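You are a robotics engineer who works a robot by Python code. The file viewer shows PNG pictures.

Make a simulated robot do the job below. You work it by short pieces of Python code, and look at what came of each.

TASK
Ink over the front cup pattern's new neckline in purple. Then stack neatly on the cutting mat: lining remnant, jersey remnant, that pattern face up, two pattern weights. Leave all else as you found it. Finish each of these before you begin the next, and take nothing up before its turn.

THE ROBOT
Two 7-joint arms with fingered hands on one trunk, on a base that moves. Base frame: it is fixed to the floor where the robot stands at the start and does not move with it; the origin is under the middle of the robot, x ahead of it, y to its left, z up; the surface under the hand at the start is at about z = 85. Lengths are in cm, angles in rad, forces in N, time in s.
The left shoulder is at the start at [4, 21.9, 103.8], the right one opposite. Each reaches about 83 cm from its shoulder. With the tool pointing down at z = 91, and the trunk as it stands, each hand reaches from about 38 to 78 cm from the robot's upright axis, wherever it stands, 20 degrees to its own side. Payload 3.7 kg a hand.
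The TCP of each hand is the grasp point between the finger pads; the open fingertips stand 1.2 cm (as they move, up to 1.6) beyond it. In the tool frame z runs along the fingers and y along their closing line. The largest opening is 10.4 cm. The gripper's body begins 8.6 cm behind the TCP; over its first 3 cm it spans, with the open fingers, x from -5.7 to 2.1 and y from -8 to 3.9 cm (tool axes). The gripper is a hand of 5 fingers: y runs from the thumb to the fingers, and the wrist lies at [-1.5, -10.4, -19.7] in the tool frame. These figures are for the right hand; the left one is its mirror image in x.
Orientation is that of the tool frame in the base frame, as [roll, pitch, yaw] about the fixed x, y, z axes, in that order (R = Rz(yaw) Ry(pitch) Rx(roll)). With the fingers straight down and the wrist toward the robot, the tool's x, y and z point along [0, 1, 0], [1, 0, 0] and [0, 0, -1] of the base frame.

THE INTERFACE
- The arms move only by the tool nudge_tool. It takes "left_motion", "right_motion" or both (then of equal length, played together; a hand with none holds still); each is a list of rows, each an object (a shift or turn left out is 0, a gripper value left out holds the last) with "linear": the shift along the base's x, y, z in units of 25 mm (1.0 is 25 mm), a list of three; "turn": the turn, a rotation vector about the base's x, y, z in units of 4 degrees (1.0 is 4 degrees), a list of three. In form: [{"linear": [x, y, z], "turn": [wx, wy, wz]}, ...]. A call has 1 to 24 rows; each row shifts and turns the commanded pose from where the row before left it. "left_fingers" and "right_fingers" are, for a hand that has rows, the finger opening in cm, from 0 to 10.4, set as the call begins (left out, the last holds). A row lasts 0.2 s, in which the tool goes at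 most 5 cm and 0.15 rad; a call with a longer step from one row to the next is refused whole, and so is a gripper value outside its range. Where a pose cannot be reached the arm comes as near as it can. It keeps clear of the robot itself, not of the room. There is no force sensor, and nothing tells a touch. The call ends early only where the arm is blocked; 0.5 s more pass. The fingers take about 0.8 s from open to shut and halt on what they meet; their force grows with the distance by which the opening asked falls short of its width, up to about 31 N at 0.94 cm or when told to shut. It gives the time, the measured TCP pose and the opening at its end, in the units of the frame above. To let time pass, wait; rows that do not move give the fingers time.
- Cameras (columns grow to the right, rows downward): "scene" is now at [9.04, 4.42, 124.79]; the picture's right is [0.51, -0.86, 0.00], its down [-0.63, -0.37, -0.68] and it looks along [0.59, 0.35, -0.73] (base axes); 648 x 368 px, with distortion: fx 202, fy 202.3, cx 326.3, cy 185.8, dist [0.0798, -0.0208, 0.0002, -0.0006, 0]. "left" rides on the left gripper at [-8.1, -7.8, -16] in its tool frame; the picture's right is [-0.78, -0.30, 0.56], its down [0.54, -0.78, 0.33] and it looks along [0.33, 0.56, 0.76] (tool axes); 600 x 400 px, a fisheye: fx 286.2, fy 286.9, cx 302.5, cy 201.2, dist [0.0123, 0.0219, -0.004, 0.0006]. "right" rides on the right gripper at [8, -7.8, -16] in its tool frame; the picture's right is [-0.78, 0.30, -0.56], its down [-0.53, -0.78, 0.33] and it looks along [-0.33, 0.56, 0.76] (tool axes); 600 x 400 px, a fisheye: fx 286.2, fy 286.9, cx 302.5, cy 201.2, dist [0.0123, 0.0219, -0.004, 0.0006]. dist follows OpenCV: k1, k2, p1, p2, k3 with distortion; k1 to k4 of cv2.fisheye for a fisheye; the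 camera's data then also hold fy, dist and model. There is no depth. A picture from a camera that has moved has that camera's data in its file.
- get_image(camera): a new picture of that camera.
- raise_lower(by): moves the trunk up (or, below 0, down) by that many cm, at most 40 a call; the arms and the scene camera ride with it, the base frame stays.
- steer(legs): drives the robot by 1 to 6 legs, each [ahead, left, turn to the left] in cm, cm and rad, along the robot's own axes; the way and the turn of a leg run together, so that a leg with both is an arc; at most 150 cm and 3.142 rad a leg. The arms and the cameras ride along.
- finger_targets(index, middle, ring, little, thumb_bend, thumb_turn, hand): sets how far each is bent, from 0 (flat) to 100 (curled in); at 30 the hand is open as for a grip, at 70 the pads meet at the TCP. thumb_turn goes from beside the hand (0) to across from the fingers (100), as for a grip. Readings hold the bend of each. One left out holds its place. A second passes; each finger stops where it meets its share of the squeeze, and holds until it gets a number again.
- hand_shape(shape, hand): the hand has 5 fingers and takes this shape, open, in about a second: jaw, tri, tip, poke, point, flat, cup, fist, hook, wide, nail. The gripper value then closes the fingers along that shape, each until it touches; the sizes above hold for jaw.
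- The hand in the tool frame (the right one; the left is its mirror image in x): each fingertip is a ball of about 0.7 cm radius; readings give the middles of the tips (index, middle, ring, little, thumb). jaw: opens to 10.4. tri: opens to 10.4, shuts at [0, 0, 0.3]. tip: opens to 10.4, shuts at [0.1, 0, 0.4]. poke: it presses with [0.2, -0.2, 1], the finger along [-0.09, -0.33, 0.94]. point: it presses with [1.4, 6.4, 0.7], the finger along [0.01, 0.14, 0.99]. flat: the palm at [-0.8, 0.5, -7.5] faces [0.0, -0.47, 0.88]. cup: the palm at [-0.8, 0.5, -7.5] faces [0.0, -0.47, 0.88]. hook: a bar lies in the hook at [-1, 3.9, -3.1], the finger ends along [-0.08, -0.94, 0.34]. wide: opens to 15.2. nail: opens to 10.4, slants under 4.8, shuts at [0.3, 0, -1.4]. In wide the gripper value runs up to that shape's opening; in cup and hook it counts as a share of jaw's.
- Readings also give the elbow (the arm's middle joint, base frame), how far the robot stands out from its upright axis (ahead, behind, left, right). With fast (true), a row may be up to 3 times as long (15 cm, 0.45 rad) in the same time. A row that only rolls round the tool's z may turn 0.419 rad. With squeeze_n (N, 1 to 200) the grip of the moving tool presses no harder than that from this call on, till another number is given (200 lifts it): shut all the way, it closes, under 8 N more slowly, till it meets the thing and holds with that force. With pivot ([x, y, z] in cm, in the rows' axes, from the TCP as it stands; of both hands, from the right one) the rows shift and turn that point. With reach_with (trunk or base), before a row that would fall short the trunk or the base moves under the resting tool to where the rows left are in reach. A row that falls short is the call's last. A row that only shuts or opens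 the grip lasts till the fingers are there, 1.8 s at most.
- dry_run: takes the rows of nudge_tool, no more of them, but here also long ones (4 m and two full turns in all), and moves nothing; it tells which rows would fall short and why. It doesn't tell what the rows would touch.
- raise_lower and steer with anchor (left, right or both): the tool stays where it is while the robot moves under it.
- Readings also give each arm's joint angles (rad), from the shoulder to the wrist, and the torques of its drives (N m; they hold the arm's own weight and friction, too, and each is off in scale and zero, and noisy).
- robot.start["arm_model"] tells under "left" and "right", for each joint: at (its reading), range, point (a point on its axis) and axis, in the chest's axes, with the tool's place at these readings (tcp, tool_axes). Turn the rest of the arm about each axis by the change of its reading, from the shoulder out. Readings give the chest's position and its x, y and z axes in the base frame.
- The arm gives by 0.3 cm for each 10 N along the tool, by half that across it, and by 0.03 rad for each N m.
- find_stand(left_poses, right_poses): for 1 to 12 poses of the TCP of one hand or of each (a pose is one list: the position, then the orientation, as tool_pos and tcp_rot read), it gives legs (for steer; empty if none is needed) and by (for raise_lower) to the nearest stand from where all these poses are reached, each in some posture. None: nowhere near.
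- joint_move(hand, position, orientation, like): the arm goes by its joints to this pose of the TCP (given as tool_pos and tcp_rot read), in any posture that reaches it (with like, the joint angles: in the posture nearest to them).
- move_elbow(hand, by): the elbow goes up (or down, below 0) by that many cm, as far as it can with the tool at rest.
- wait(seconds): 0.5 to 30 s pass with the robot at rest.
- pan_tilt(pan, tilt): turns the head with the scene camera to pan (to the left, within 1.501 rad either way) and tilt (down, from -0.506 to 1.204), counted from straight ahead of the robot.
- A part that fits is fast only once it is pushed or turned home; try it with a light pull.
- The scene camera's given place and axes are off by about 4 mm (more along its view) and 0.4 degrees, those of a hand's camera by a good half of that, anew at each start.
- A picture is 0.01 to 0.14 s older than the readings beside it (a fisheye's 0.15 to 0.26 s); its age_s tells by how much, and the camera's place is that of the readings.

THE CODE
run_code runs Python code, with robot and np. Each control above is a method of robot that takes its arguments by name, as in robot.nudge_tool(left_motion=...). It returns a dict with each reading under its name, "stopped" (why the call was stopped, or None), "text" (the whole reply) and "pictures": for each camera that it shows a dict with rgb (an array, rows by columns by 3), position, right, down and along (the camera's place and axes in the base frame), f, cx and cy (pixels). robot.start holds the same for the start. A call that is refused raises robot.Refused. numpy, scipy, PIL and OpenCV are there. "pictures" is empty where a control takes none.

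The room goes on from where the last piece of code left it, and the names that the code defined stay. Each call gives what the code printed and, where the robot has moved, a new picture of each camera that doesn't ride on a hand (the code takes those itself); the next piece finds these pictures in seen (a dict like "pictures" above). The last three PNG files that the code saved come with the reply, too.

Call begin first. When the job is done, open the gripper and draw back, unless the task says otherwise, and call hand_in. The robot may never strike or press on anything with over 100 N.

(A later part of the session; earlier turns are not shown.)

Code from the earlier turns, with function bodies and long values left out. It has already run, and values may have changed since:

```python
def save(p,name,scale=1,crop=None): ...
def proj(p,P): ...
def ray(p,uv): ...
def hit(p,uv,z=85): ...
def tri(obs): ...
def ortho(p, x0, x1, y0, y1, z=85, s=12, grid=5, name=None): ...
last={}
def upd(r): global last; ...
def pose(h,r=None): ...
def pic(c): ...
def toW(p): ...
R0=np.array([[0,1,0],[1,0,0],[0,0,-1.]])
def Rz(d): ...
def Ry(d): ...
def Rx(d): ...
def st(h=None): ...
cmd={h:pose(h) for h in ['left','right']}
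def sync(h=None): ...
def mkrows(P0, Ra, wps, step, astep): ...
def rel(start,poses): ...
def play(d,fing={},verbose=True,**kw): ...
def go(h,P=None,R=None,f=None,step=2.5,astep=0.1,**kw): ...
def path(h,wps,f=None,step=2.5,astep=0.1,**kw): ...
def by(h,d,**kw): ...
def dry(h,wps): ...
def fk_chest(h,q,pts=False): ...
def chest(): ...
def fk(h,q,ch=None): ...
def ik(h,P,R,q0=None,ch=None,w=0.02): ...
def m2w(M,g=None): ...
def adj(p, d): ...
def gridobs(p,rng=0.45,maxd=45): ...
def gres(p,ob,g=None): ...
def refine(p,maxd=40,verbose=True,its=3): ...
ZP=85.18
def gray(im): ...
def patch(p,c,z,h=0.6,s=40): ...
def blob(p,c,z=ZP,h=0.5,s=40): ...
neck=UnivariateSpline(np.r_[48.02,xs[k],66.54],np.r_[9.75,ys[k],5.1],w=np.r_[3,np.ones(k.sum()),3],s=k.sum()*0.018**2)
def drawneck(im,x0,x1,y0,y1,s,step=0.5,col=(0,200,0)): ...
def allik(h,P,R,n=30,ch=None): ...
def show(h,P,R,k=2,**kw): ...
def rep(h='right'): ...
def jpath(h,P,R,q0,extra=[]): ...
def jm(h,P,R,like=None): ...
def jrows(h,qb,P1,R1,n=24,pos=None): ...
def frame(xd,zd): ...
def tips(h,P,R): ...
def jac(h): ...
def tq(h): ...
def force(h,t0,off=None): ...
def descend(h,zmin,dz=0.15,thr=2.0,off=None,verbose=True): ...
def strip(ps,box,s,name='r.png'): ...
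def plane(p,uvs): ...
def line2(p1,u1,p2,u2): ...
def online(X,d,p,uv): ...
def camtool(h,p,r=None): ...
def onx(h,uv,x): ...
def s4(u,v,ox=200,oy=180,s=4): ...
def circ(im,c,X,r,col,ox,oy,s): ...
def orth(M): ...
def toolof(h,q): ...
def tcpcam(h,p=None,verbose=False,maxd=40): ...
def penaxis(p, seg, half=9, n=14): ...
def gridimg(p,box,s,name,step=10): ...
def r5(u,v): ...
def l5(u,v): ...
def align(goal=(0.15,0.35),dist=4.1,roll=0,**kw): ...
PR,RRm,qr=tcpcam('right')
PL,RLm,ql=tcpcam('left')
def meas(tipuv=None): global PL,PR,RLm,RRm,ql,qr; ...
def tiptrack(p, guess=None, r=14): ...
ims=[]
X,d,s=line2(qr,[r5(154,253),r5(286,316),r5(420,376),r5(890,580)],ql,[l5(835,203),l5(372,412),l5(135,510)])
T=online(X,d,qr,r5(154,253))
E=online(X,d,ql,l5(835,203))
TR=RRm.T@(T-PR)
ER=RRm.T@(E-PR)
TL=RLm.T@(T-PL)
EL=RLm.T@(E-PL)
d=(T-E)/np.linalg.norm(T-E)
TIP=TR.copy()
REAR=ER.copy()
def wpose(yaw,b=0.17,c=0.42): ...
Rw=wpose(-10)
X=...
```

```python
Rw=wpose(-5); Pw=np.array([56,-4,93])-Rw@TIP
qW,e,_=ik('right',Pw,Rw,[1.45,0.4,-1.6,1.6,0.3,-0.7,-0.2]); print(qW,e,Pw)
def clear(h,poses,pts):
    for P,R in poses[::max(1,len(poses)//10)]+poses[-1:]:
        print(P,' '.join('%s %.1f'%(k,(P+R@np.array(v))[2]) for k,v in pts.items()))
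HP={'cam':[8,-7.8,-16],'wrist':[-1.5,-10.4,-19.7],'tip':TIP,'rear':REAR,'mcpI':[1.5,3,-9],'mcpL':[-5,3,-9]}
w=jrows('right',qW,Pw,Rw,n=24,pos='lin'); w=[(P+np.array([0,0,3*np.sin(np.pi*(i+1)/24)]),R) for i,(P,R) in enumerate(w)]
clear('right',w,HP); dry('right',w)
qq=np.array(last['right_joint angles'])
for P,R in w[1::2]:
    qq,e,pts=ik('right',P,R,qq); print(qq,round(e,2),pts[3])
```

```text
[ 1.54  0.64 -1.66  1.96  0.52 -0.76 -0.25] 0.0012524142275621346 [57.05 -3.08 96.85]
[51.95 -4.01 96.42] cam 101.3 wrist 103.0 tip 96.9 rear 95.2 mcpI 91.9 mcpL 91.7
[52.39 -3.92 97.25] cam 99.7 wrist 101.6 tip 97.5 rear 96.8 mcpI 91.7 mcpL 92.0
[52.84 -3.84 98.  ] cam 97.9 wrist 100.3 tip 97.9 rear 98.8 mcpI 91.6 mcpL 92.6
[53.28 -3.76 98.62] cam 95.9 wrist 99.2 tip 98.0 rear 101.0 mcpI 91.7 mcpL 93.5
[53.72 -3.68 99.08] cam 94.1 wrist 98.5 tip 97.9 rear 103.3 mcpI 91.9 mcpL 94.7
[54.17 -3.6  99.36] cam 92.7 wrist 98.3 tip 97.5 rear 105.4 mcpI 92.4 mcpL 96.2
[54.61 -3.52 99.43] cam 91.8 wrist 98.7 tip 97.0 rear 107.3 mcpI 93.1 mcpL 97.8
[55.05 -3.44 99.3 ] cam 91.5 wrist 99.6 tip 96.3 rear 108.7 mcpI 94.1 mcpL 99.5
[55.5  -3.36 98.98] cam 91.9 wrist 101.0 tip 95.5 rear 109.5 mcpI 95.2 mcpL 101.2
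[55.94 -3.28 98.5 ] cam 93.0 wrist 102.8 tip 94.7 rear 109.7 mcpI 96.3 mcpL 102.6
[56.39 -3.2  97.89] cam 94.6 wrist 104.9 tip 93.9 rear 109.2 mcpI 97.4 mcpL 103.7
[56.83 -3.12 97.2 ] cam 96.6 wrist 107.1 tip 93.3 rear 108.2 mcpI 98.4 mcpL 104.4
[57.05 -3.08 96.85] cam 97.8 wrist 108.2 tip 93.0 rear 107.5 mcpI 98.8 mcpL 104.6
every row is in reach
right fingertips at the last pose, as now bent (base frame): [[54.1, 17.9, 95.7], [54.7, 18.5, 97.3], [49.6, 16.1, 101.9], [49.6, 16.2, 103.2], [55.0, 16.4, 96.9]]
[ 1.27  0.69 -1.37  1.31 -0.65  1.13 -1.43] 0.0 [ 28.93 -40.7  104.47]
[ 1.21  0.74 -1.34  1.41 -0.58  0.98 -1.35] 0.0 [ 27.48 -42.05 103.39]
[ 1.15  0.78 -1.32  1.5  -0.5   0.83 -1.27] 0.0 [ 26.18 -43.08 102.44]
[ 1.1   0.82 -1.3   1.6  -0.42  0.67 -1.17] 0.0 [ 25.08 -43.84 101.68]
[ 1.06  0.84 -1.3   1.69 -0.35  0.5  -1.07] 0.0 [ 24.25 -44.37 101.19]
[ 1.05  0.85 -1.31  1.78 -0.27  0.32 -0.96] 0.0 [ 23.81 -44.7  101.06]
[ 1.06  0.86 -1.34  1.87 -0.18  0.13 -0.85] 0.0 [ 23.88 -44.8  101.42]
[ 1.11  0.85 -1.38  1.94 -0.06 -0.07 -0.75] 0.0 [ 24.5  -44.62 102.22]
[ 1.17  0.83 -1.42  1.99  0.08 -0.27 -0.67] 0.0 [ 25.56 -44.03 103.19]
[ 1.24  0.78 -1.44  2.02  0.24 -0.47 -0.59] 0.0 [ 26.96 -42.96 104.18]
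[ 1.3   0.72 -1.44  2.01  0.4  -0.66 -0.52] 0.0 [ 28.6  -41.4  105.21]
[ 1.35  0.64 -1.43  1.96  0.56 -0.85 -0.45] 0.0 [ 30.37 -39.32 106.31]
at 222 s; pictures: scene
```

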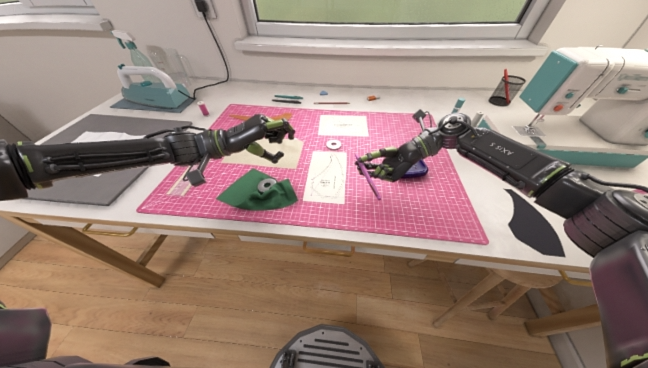

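```python
w=jrows('right',qW,Pw,Rw,n=42,pos='lin'); w=[(P+np.array([0,0,6*np.sin(np.pi*(i+1)/42)]),R) for i,(P,R) in enumerate(w)]
for k in range(3):
    r=play({'right':w[14*k:14*k+14]}); p=pic('right'); print(tiptrack(p),last['right_grip_width'],last['right_joint angles'])
    if last['right_grip_width']<0.15 or abs(tiptrack(p)[1]-243.5)>3: break
st('right'); rep(); save(p,'r.png',2)
```

```text
right at [ 53.55  -3.82 101.24] err [ 0.04 -0.1  -0.23] aerr [ 0.02  0.26 -0.17] w 0.43 t 225.8
[238.81 246.28] 0.43 [1.154, 0.84, -1.312, 1.632, -0.421, 0.661, -1.115]
right at [ 55.4   -3.28 101.77] err [0.12 0.12 0.01] aerr [ 0.02 -0.11 -0.07] w 0.43 t 229.0
code44:9: RuntimeWarning: invalid value encountered in scalar divide
  ww=w[:,x0:x1]; out.append((ww*Y[:,x0:x1]).sum()/ww.sum())
[238.64    nan] 0.43 [1.232, 0.873, -1.454, 1.97, -0.12, -0.094, -0.609]
right at [57.08 -2.98 96.83] err [ 0.02  0.1  -0.02] aerr [-0.33 -0.15 -0.22] w 0.43 t 232.8
[nan nan] 0.43 [1.477, 0.646, -1.578, 1.969, 0.529, -0.796, -0.321]
right [57.08 -2.98 96.83] rel [-58.31 -43.53  84.18] w 0.43 tri q [1.477, 0.646, -1.578, 1.969, 0.529, -0.796, -0.321] elbow [ 30.55 -39.45 109.05]
w 0.43 bend [68.0, 69.0, 100.0, 100.0, 68.0, 100.0] tips [[0.94, 0.82, 0.45], [-0.91, 0.88, 0.39], [-2.52, -0.4, -6.61], [-3.78, -0.56, -7.18], [-0.01, -1.06, 0.34]] tq [14.37, -0.15, 8.68, -0.48, -0.67, 0.5, 0.05]
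at 233 s; pictures: scene, r.png
```

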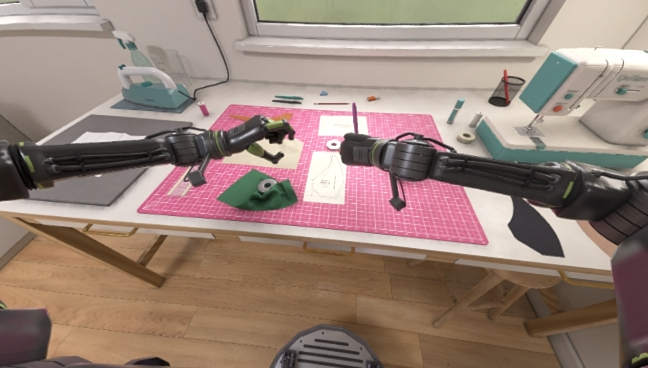

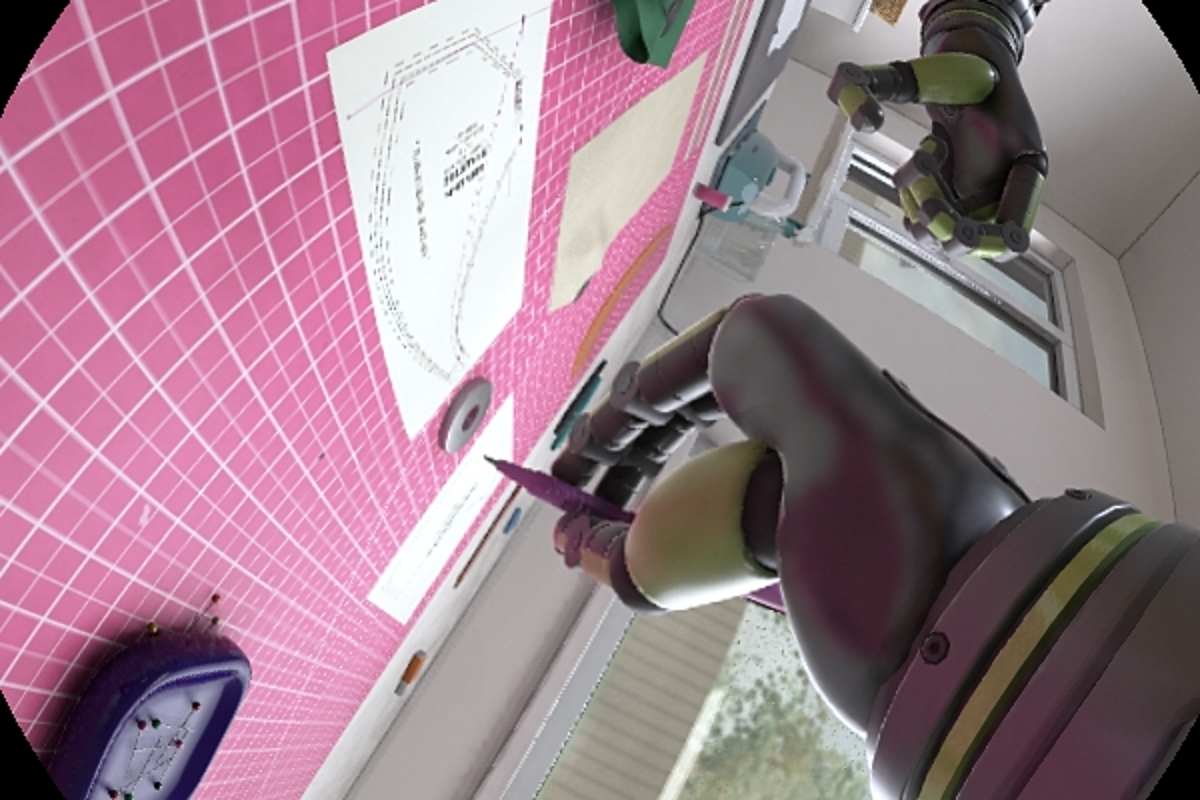

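```python
go('left',[58,24,102],Rz(-85)@Ry(-10)@R0); st('left')
upd(robot.hand_shape(shape='flat',hand='left')); rep('left')
meas(); save(ql,'l.png',2); print(pose('left')[1])
```

```text
left at [ 58.27  23.96 102.16] err [ 0.27 -0.04  0.16] aerr [-0.12 -0.01 -0.02] w 4.01 t 235.2
left [ 58.27  23.96 102.16] rel [ -7.5   -8.19 -84.78] w 4.01 nail q [1.943, 0.642, -2.129, 0.871, -0.319, 1.375, 1.682] elbow [ 28.93  39.64 120.53]
w 9.61 bend [4.0, 5.0, 8.0, 16.0, 34.0, 16.0] tips [[-1.06, 9.23, -2.07], [1.13, 10.02, -1.31], [3.2, 8.9, -1.61], [5.72, 6.58, -2.73], [-4.84, 5.33, -4.7]] tq [17.07, -3.32, 4.71, -1.97, 1.07, -0.18, -0.06]
[[ 1.    0.09  0.02]
 [ 0.09 -0.98 -0.18]
 [ 0.    0.18 -0.98]]
at 236 s; pictures: scene, l.png
```

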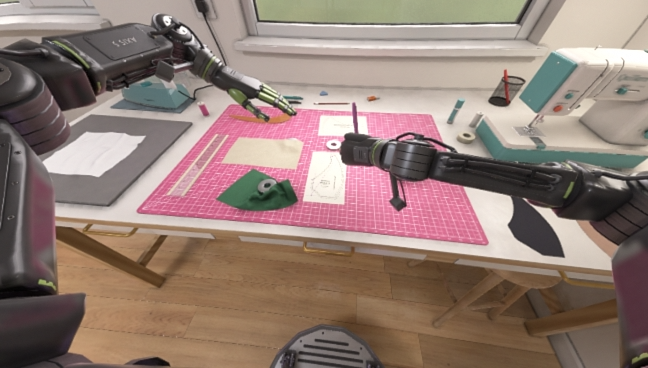

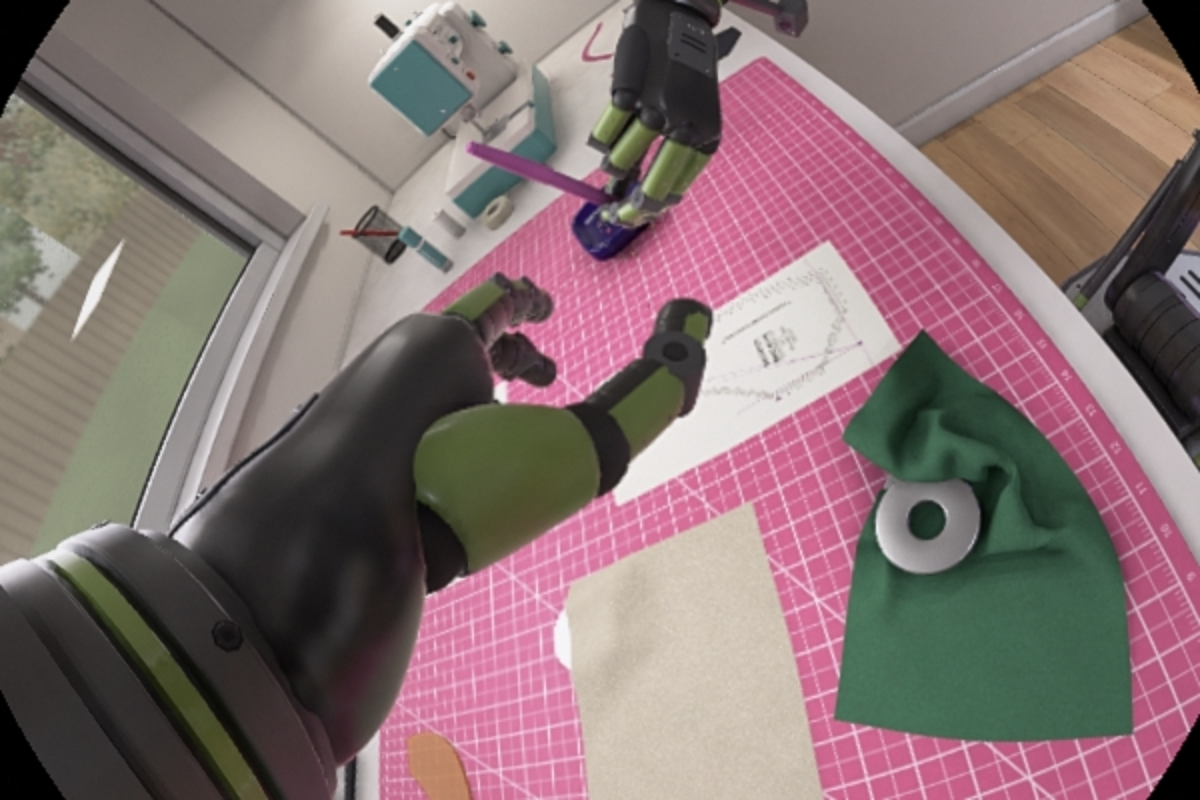

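```python
upd(robot.wait(seconds=0.5)); rep('left')
upd(robot.finger_targets(hand='left',index=13,middle=5,ring=3,thumb_turn=5,thumb_bend=10)); upd(robot.wait(seconds=0.5)); rep('left')
RLf=Rz(-88)@R0
ft=np.array(last['left_fingertips'])
Pl=np.array([66.3,10.8,85.9+3])-RLf@ft[1]; print(Pl, Pl+ft@RLf.T)
dry('left',[(Pl,RLf),(Pl-[0,0,3.2],RLf)])
```

```text
w 9.61 bend [0.0, 0.0, 0.0, 0.0, 70.0, 1.0] tips [[-1.19, 9.56, -2.42], [1.12, 10.53, -1.9], [3.28, 9.71, -2.47], [5.6, 7.48, -3.5], [-4.08, 5.64, -4.78]] tq [17.25, -2.78, 4.55, -1.54, 0.95, -0.22, -0.02]
w 7.02 bend [5.0, 3.0, 3.0, 0.0, 32.0, 6.0] tips [[-0.98, 9.18, -1.98], [1.08, 10.17, -1.49], [3.2, 9.46, -2.05], [5.6, 7.48, -3.5], [-7.06, 3.74, -4.68]] tq [17.11, -3.07, 4.55, -1.76, 0.95, -0.19, -0.04]
[64.87 20.93 87.41] [[64.21 11.72 89.39]
 [66.3  10.8  88.9 ]
 [68.39 11.58 89.46]
 [70.72 13.65 90.91]
 [57.94 16.94 92.09]]
left hand would fall short: row 1, 2 (row 1: the arm is stretched; short by 4.0 cm and 0.052 rad; no clear posture reaches the last pose from here; it does with the base 10.0 cm ahead and 0.0 to the left; it does with the tool turned by [0.489, -0.192, 0.0] rad about the base axes; with reach_with the robot looks for a place from which the rows are in reach)
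left fingertips at the last pose, as now bent (base frame): [[56.0, 33.6, 86.2], [58.4, 33.5, 85.7], [60.0, 34.9, 86.3], [61.4, 37.7, 87.8], [48.4, 36.3, 88.9]]
at 238 s; pictures: scene
```

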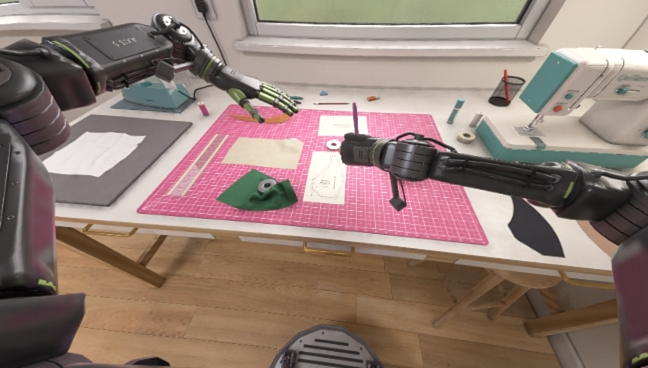

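```python
upd(robot.finger_targets(hand='left',index=18,middle=8,ring=6,thumb_turn=55,thumb_bend=100)); upd(robot.wait(seconds=1)); rep('left')
RLf=Rz(-66)@Ry(-3)@R0
ft=np.array(last['left_fingertips'])
Pl=np.array([66.6,10.9,85.9+3])-RLf@ft[1]; print(Pl, Pl+ft@RLf.T)
dry('left',[(Pl,RLf),(Pl-[0,0,3.2],RLf)]); print(ik('left',Pl-[0,0,3],RLf))
save(pic('left'),'l.png',2)
```

```text
w 6.16 bend [11.0, 5.0, 6.0, 0.0, 92.0, 26.0] tips [[-0.94, 8.48, -1.35], [1.11, 9.87, -1.19], [3.23, 9.14, -1.8], [5.6, 7.48, -3.5], [-5.7, 2.92, -3.3]] tq [17.31, -3.19, 4.74, -1.69, 0.97, -0.18, -0.04]
[61.6 19.4 87.2] [[64.16 11.34 88.99]
 [66.6  10.9  88.9 ]
 [68.23 12.46 89.47]
 [69.68 15.02 91.08]
 [57.51 14.57 90.64]]
every row is in reach
left fingertips at the last pose, as now bent (base frame): [[56.2, 33.3, 85.7], [58.6, 33.7, 85.7], [59.5, 35.7, 86.3], [59.9, 38.6, 88.0], [48.8, 33.9, 87.4]]
(array([ 1.71,  0.54, -2.25,  1.  , -0.36,  0.79,  1.85]), np.float64(0.002963880561219769), array([[  4.19,  14.97, 112.04],
       [  4.19,  21.82, 112.05],
       [ 12.24,  26.77, 113.17],
       [ 32.01,  36.96, 114.64],
       [ 41.04,  35.97, 111.58],
       [ 58.31,  30.49, 103.34],
       [ 59.75,  27.26,  99.13]]))
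at 241 s; pictures: scene, l.png
```

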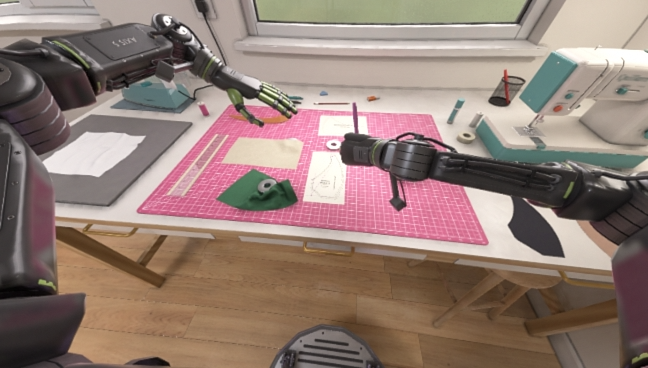

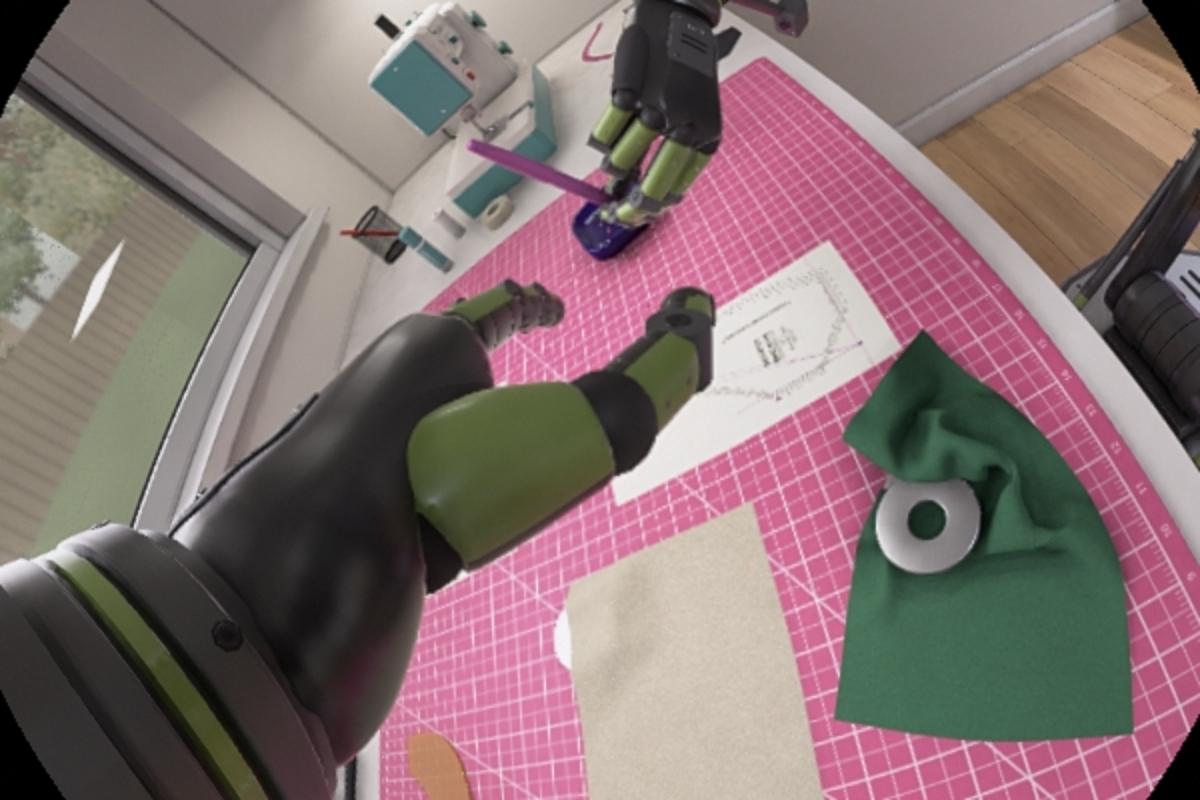

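```python
upd(robot.wait(seconds=1)); rep('left')
upd(robot.finger_targets(hand='left',thumb_turn=100,thumb_bend=100)); rep('left'); upd(robot.wait(seconds=1)); rep('left')
save(pic('left'),'l.png',2)
```

```text
w 5.45 bend [13.0, 5.0, 6.0, 0.0, 100.0, 26.0] tips [[-0.9, 8.24, -1.04], [1.11, 9.87, -1.19], [3.23, 9.14, -1.8], [5.6, 7.48, -3.5], [-5.15, 3.33, -3.65]] tq [17.01, -2.86, 4.82, -1.91, 0.95, -0.19, -0.03]
w 4.95 bend [17.0, 5.0, 6.0, 0.0, 100.0, 27.0] tips [[-0.75, 7.63, -0.56], [1.11, 9.87, -1.19], [3.23, 9.14, -1.8], [5.6, 7.48, -3.5], [-4.63, 3.53, -3.82]] tq [17.11, -2.87, 4.69, -1.7, 0.97, -0.18, 0.0]
w 4.86 bend [20.0, 5.0, 6.0, 0.0, 100.0, 27.0] tips [[-0.77, 7.21, -0.29], [1.11, 9.87, -1.19], [3.23, 9.14, -1.8], [5.6, 7.48, -3.5], [-4.63, 3.53, -3.82]] tq [17.34, -2.94, 4.62, -1.55, 0.99, -0.16, -0.06]
at 244 s; pictures: scene, l.png
```

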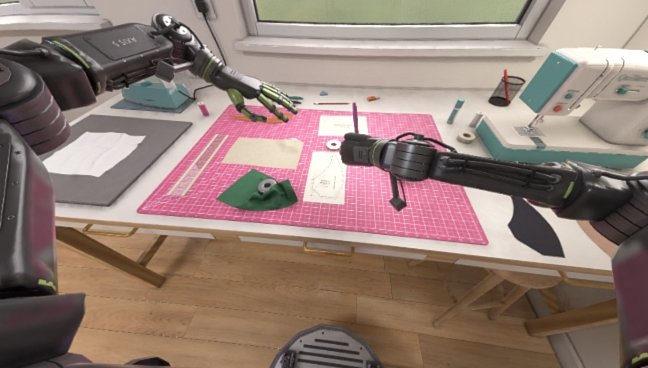

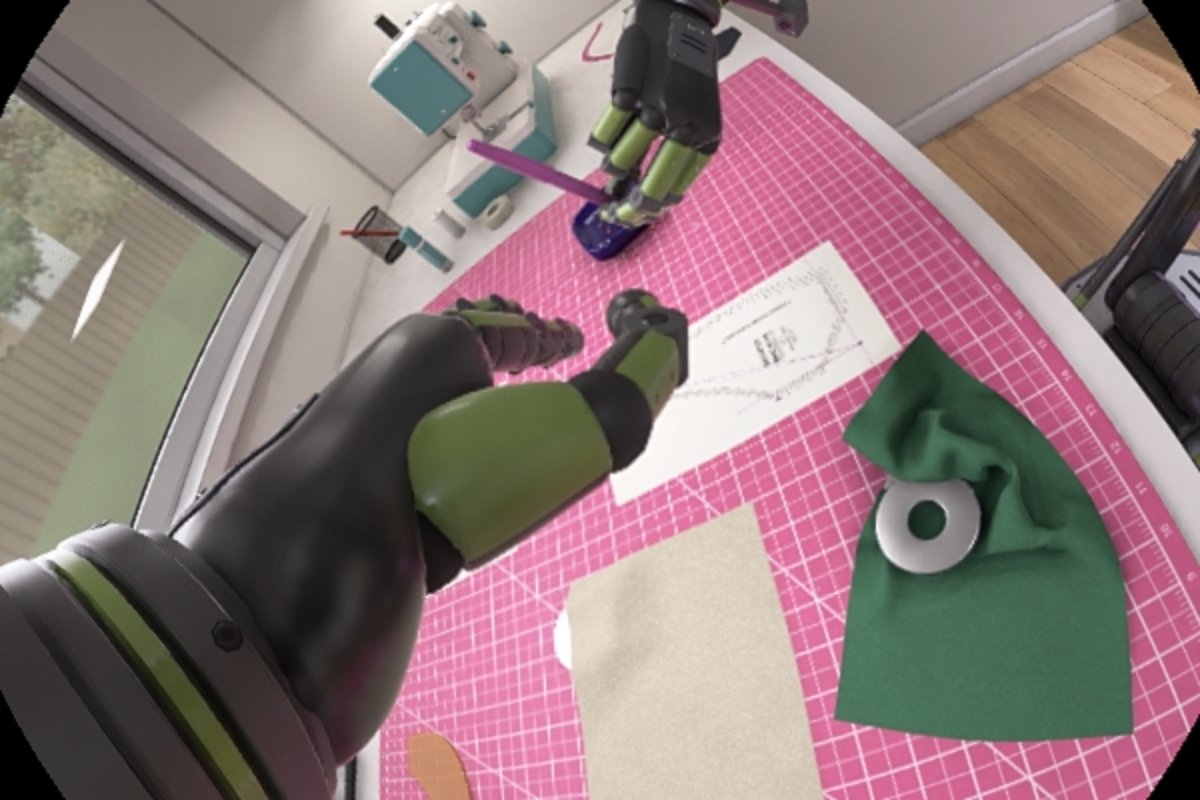

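```python
go('left',squeeze_n=9)
upd(robot.finger_targets(hand='left',index=22,middle=13,ring=8,little=0,thumb_turn=100,thumb_bend=45)); upd(robot.wait(seconds=1.5)); rep('left')
upd(robot.finger_targets(hand='left',thumb_bend=100)); upd(robot.wait(seconds=1.5)); rep('left'); rep()
save(pic('left'),'l.png',2)
```

```text
left at [ 58.31  23.94 102.16] err [ 0.31 -0.06  0.16] aerr [-0.12 -0.01 -0.02] w 4.63 t 244.7
w 9.44 bend [21.0, 13.0, 9.0, 0.0, 37.0, 30.0] tips [[-0.78, 7.11, -0.31], [1.1, 8.79, -0.54], [3.02, 8.86, -1.59], [5.6, 7.48, -3.5], [-7.53, -0.94, -3.01]] tq [17.08, -3.09, 4.64, -1.44, 0.95, -0.18, -0.05]
w 4.75 bend [21.0, 13.0, 9.0, 0.0, 100.0, 28.0] tips [[-0.78, 7.11, -0.31], [1.1, 8.79, -0.54], [3.02, 8.86, -1.59], [5.6, 7.48, -3.5], [-4.59, 3.39, -3.57]] tq [17.19, -3.15, 4.38, -1.53, 0.99, -0.17, -0.02]
w 0.42 bend [68.0, 69.0, 100.0, 100.0, 68.0, 100.0] tips [[0.88, 0.91, 0.42], [-0.91, 0.88, 0.39], [-2.52, -0.4, -6.61], [-3.78, -0.56, -7.18], [-0.07, -1.06, 0.26]] tq [13.89, -0.42, 8.91, -0.48, -0.76, 0.43, 0.05]
at 250 s; pictures: scene, l.png
```

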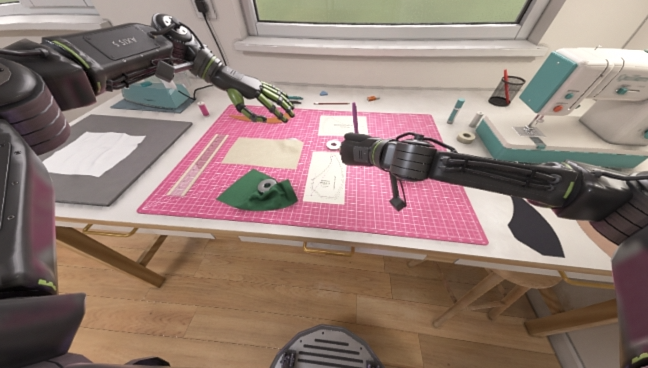

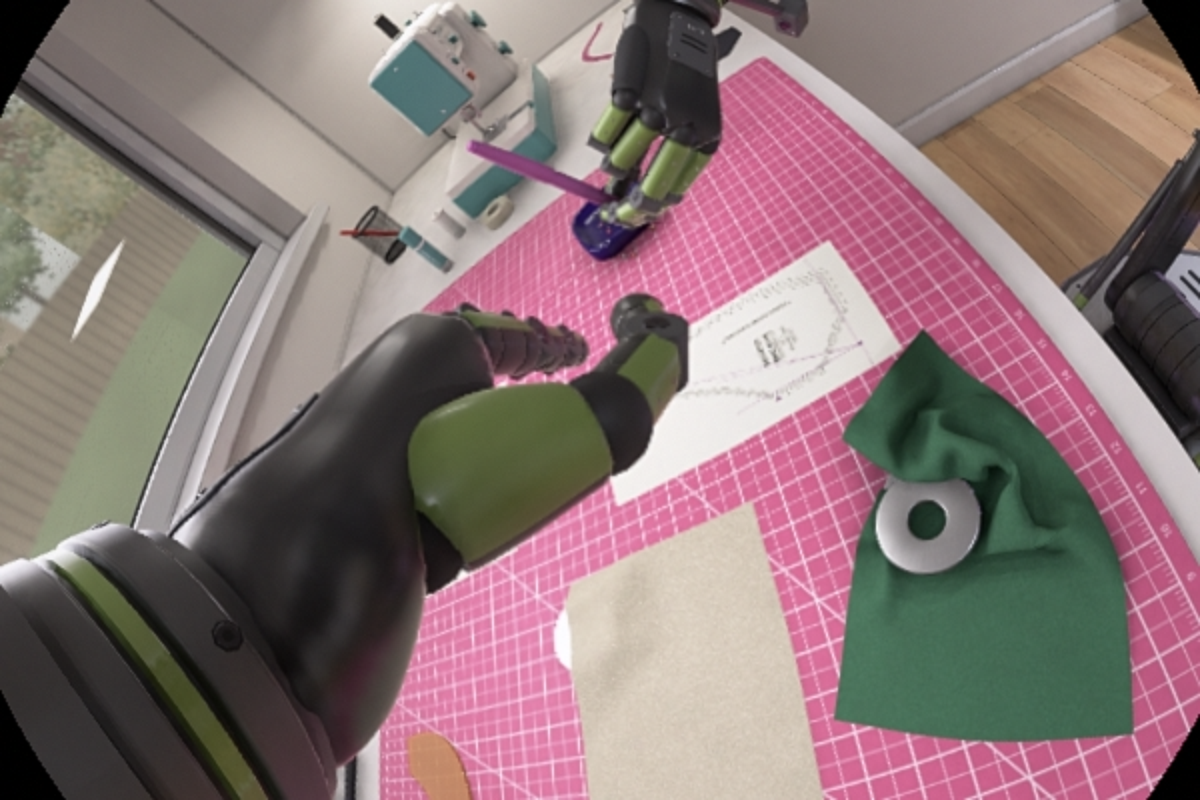

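```python
upd(robot.hand_shape(shape='point',hand='left')); upd(robot.wait(seconds=1)); rep('left'); a=pic('left')
upd(robot.finger_targets(hand='left',index=21,middle=13)); upd(robot.wait(seconds=1.5)); rep('left'); b=pic('left')
strip([a,b],(150,100,450,380),2.5)
```

```text
w 0.02 bend [29.0, 100.0, 100.0, 100.0, 98.0, 87.0] tips [[-1.46, 6.16, 0.01], [0.94, -0.64, -5.78], [2.49, -0.98, -6.26], [3.74, -0.96, -6.75], [-1.75, 3.13, -2.67]] tq [17.33, -3.19, 4.49, -1.48, 0.89, -0.17, -0.03]
w 2.91 bend [28.0, 85.0, 100.0, 100.0, 98.0, 87.0] tips [[-0.72, 6.45, -0.1], [1.0, -0.02, -3.33], [2.49, -0.98, -6.26], [3.74, -0.96, -6.75], [-1.75, 3.13, -2.67]] tq [17.25, -3.08, 4.47, -1.78, 0.91, -0.16, -0.03]
at 255 s; pictures: scene, r.png
```

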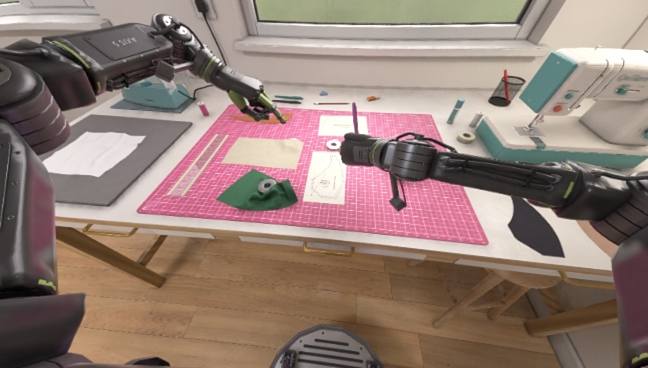

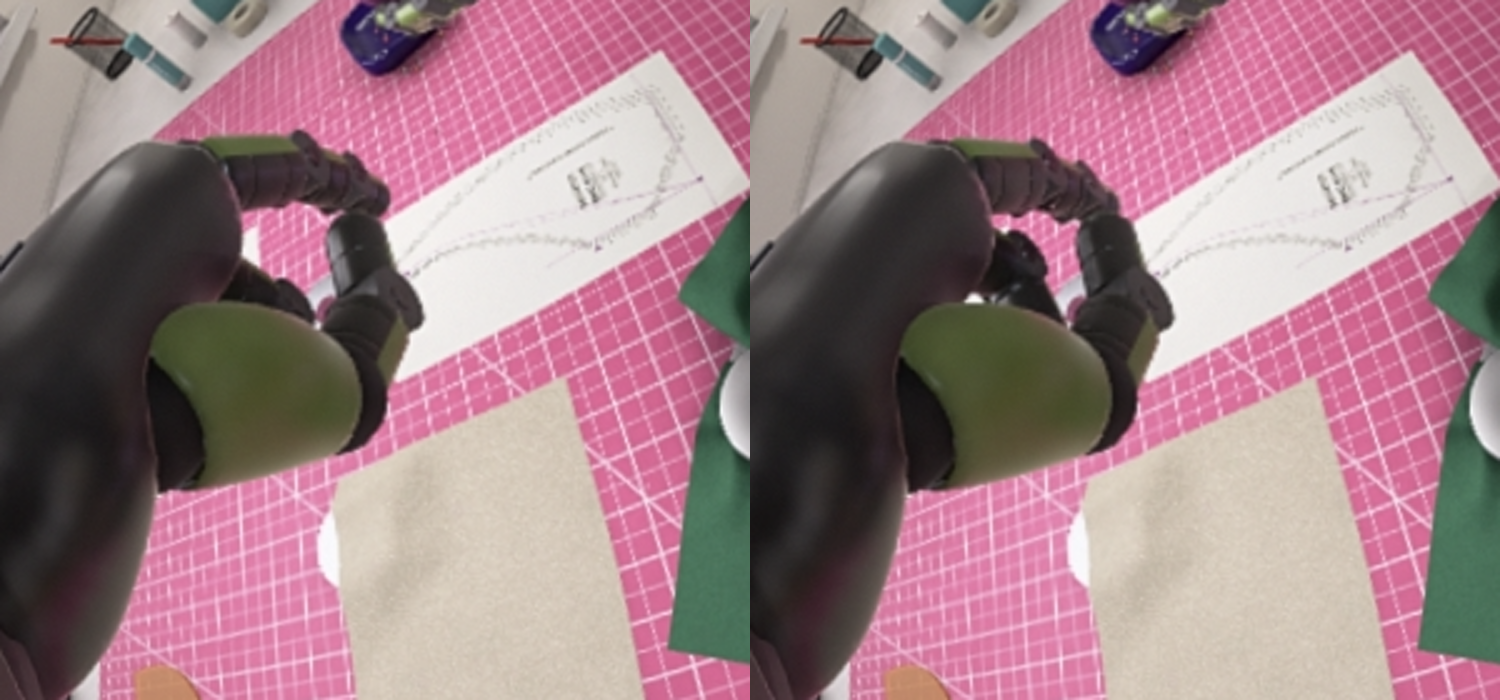

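```python
upd(robot.hand_shape(shape='jaw',hand='left')); upd(robot.wait(seconds=1)); rep('left')
upd(robot.finger_targets(hand='left',index=21,middle=13,ring=8,little=0)); upd(robot.wait(seconds=1.5)); rep('left')
upd(robot.finger_targets(hand='left',thumb_bend=100)); upd(robot.wait(seconds=2)); rep('left'); b=pic('left')
strip([b],(150,100,450,380),3); rep()
```

```text
w 10.18 bend [31.0, 30.0, 30.0, 30.0, 33.0, 97.0] tips [[-0.65, 5.83, 0.31], [1.07, 5.87, 0.37], [2.73, 6.01, 0.05], [4.28, 5.76, -2.0], [0.1, -5.87, 0.24]] tq [17.07, -2.95, 4.63, -1.83, 0.91, -0.18, -0.03]
w 11.63 bend [21.0, 13.0, 7.0, 12.0, 31.0, 98.0] tips [[-0.78, 7.14, -0.27], [1.15, 8.81, -0.49], [3.1, 8.96, -1.53], [4.94, 6.9, -2.93], [0.0, -6.03, 0.16]] tq [17.16, -3.3, 4.58, -1.64, 0.95, -0.19, -0.05]
w 4.54 bend [21.0, 13.0, 7.0, 0.0, 33.0, 96.0] tips [[-0.78, 7.14, -0.27], [1.15, 8.81, -0.49], [3.1, 8.96, -1.53], [5.26, 7.59, -3.57], [0.04, 1.12, -0.1]] tq [17.17, -3.06, 4.85, -1.6, 0.95, -0.2, -0.05]
w 0.45 bend [68.0, 69.0, 100.0, 100.0, 67.0, 100.0] tips [[0.92, 0.83, 0.35], [-0.91, 0.88, 0.39], [-2.52, -0.4, -6.61], [-3.78, -0.56, -7.18], [-0.1, -1.13, 0.29]] tq [13.93, -0.39, 8.69, -0.45, -0.78, 0.43, 0.06]
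at 263 s; pictures: scene, r.png
```

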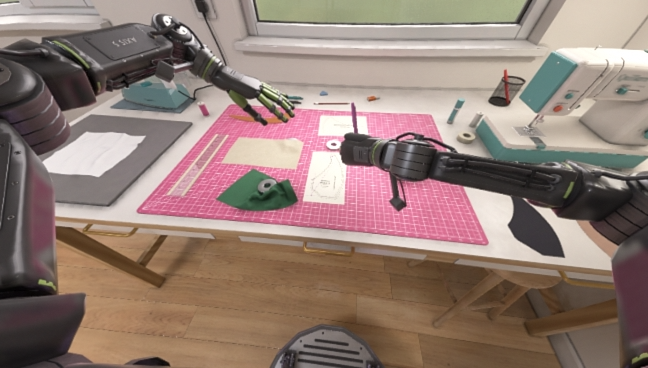

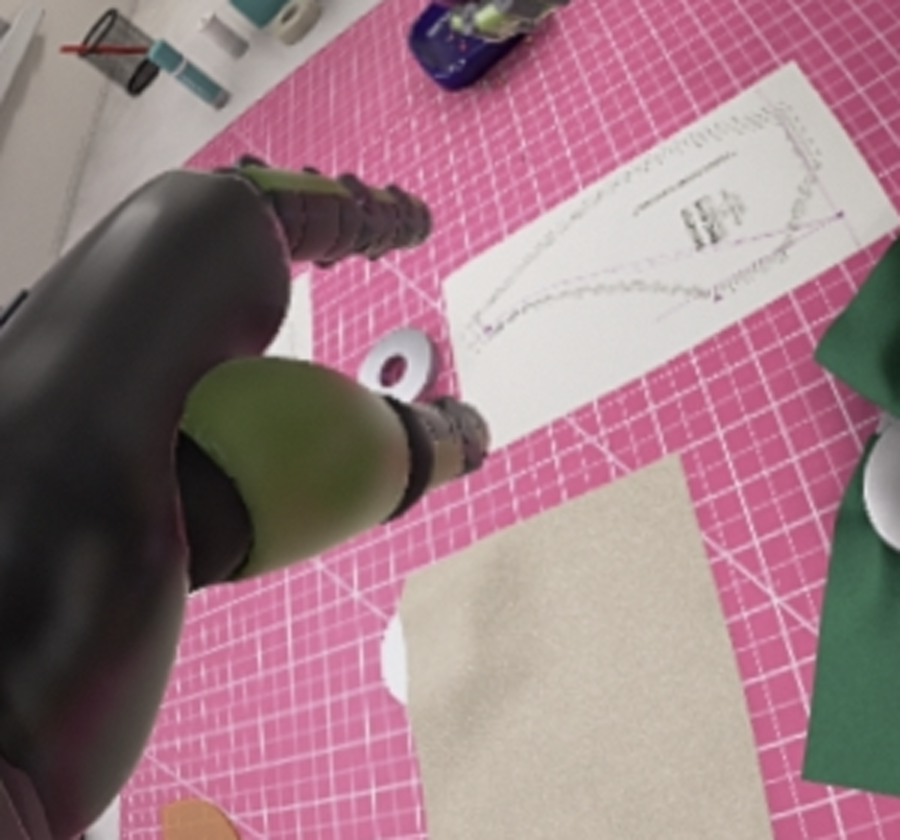

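```python
ft=np.array(last['left_fingertips'])
RLf=Rz(-58)@Ry(12)@R0
Pl=np.array([66.9,10.9,85.9+2])-RLf@ft[1]; print(Pl, Pl+ft@RLf.T)
dry('left',[(Pl,RLf),(Pl-[0,0,2.3],RLf)]); print(ik('left',Pl-[0,0,2],RLf))
```

```text
[61.3  17.69 89.25] [[64.37 11.3  88.03]
 [66.9  10.9  87.9 ]
 [68.75 11.63 88.89]
 [70.09 13.55 91.17]
 [61.93 16.76 89.12]]
every row is in reach
left fingertips at the last pose, as now bent (base frame): [[56.3, 33.3, 85.8], [58.8, 33.8, 85.6], [60.3, 35.2, 86.6], [61.0, 37.4, 88.9], [52.1, 37.5, 86.8]]
(array([ 1.89,  0.35, -2.47,  1.01, -0.47,  0.81,  2.27]), np.float64(0.0044915653054665074), array([[  4.19,  14.97, 112.04],
       [  4.19,  21.82, 112.05],
       [ 12.68,  25.11, 114.82],
       [ 33.39,  31.59, 119.92],
       [ 42.41,  29.87, 117.16],
       [ 59.34,  23.68, 108.71],
       [ 60.57,  21.71, 103.73]]))
at 263 s; pictures: scene
```

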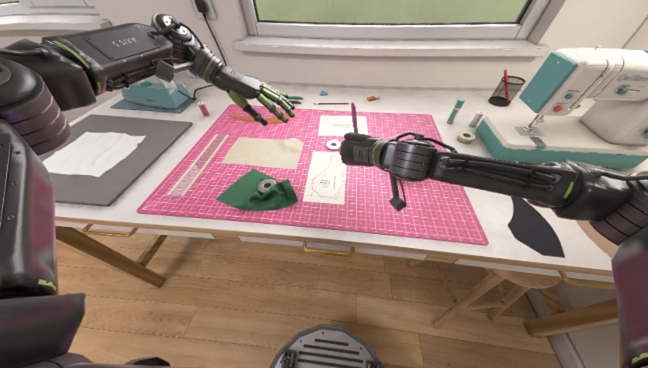

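```python
RLf=Rz(-58)@Ry(15)@R0
Pl=np.array([67.0,10.9,85.9+2])-RLf@ft[1]
path('left',[(Pl+[0,0,6],RLf),(Pl,RLf)],step=2.5); upd(robot.wait(seconds=0.5))
PL,RLm,ql=tcpcam('left'); print(tips('left',PL,RLm)); 
e=np.array([67.0,10.9])-tips('left',PL,RLm)[1][:2]
by('left',[e[0],e[1],-1.2])
descend('left',cmd['left'][0][2]-1.8,dz=0.15,thr=4.0,off=RLf@np.array([0,8,0]))
PL,RLm,ql=tcpcam('left'); print(tips('left',PL,RLm)); rep('left'); rep(); save(ql,'l.png',2); save(pic('right'),'r.png',2)
```

```text
left at [61.68 17.26 89.62] err [ 0.23 -0.36 -0.09] aerr [0.26 0.1  0.14] w 4.72 t 265.3
[[64.83 10.93 87.86]
 [67.36 10.55 87.63]
 [69.23 11.23 88.6 ]
 [70.88 12.99 91.17]
 [62.09 16.32 89.18]]
left at [61.17 17.57 88.36] err [ 0.07 -0.4  -0.15] aerr [0.2  0.19 0.14] w 4.72 t 266.5
cmd z 88.21 read 88.38 F [-0.    0.14  0.16]
cmd z 88.06 read 87.95 F [ 0.35 -0.39 -0.65]
cmd z 87.91 read 87.81 F [-0.05 -0.32  0.04]
cmd z 87.76 read 87.75 F [-0.53  0.77  2.29]
cmd z 87.61 read 87.77 F [-0.57  0.29  3.22]
cmd z 87.46 read 87.62 F [-0.6  -0.38  4.22]
[[64.46 11.4  85.88]
 [66.83 10.9  85.75]
 [68.85 11.7  86.66]
 [70.59 13.3  89.34]
 [61.71 16.81 87.11]]
w 4.72 bend [21.0, 13.0, 7.0, 0.0, 33.0, 93.0] tips [[-0.78, 7.14, -0.27], [0.96, 8.8, -0.56], [3.1, 8.96, -1.53], [5.43, 7.88, -4.02], [-0.24, 0.98, 0.03]] tq [15.5, -0.62, 3.08, -2.01, -0.14, -0.29, -0.05]
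w 0.69 bend [69.0, 69.0, 100.0, 100.0, 67.0, 100.0] tips [[0.92, 0.77, 0.4], [-0.84, 0.88, 0.26], [-2.52, -0.4, -6.61], [-3.78, -0.56, -7.18], [-0.12, -1.01, 0.18]] tq [13.81, -0.71, 8.8, -0.84, -0.75, 0.5, 0.04]
at 272 s; pictures: scene, l.png, r.png
```

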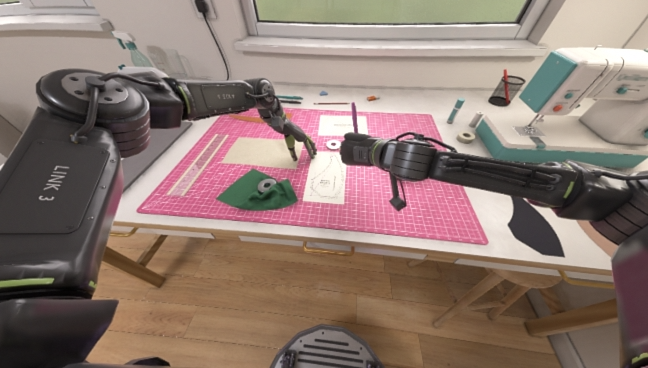

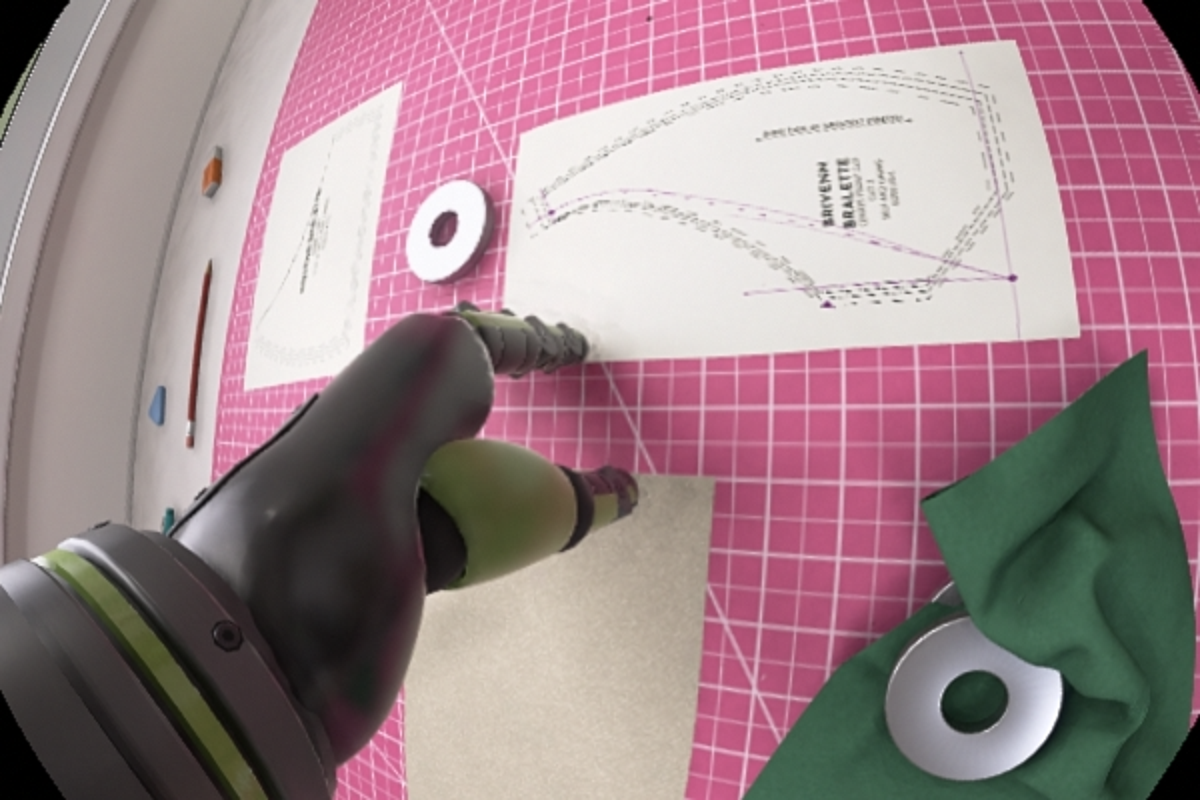

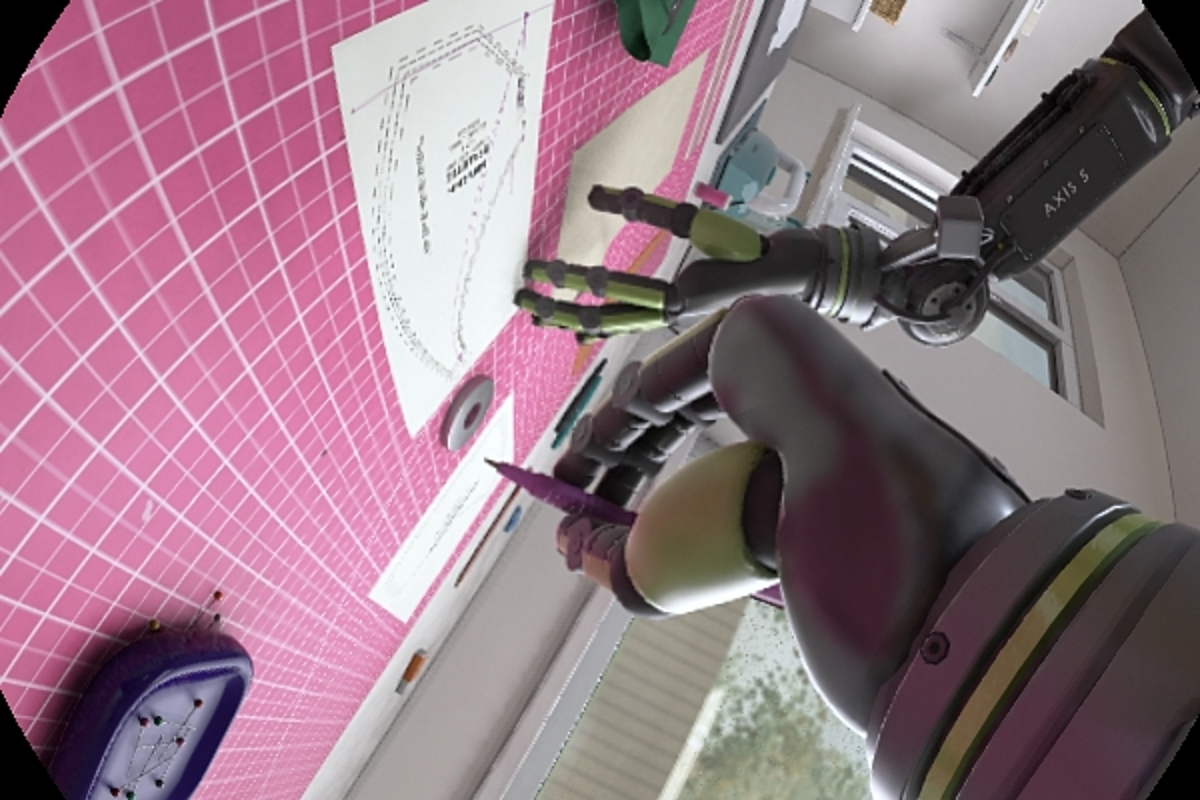

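```python
print('left cam',ql['position'])
Rw=wpose(0); print('rear offs',Rw@(REAR-TIP))
def tipto(X,**kw): return go('right',np.array(X,float)-Rw@TIP,Rw,**kw)
wp=[(np.array([x,neck(x),ZP])-Rw@TIP,Rw) for x in [66.5,60,54,48]]
dry('right',[(np.array([65,2,89])-Rw@TIP,Rw)]+wp)
path('right',[(np.array([65,1,89.5])-Rw@TIP,Rw),(np.array([66.3,4,87.2])-Rw@TIP,Rw)],step=1.5); upd(robot.wait(seconds=0.5)); rep()
PR,RRm,qr=tcpcam('right',verbose=True); PL,RLm,ql=tcpcam('left',verbose=True)
Tp=PR+RRm@TIP; print(Tp,proj(qr,Tp),proj(ql,Tp))
save(qr,'r.png',2); save(ql,'l.png',2)
```

```text
left cam [ 52.61  16.47 104.8 ]
rear offs [ 5.36  4.13 14.47]
every row is in reach
right fingertips at the last pose, as now bent (base frame): [[41.6, 28.0, 87.9], [42.1, 28.7, 89.5], [37.3, 25.8, 94.1], [37.3, 25.9, 95.4], [42.6, 26.6, 89.2]]
right at [67.04  5.21 90.99] err [-0.23  0.2  -0.06] aerr [-0.11 -0.01 -0.18] w 0.38 t 274.7
w 0.38 bend [67.0, 69.0, 100.0, 100.0, 68.0, 100.0] tips [[0.84, 0.94, 0.51], [-0.84, 0.88, 0.26], [-2.52, -0.4, -6.61], [-3.78, -0.56, -7.18], [-0.05, -1.13, 0.32]] tq [17.58, -0.72, 8.68, -0.42, -0.42, 0.58, 0.08]
n 169 res 0.04 dpos [0.03 0.   0.1 ] drot [0.04 0.05 0.05]
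n 168 res 0.04 dpos [ 0.12 -0.13 -0.11] drot [ 0.09 -0.13 -0.06]
[66.34  4.3  87.17] [240.39 230.11] [265.39  89.65]
at 275 s; pictures: scene, r.png, l.png
```

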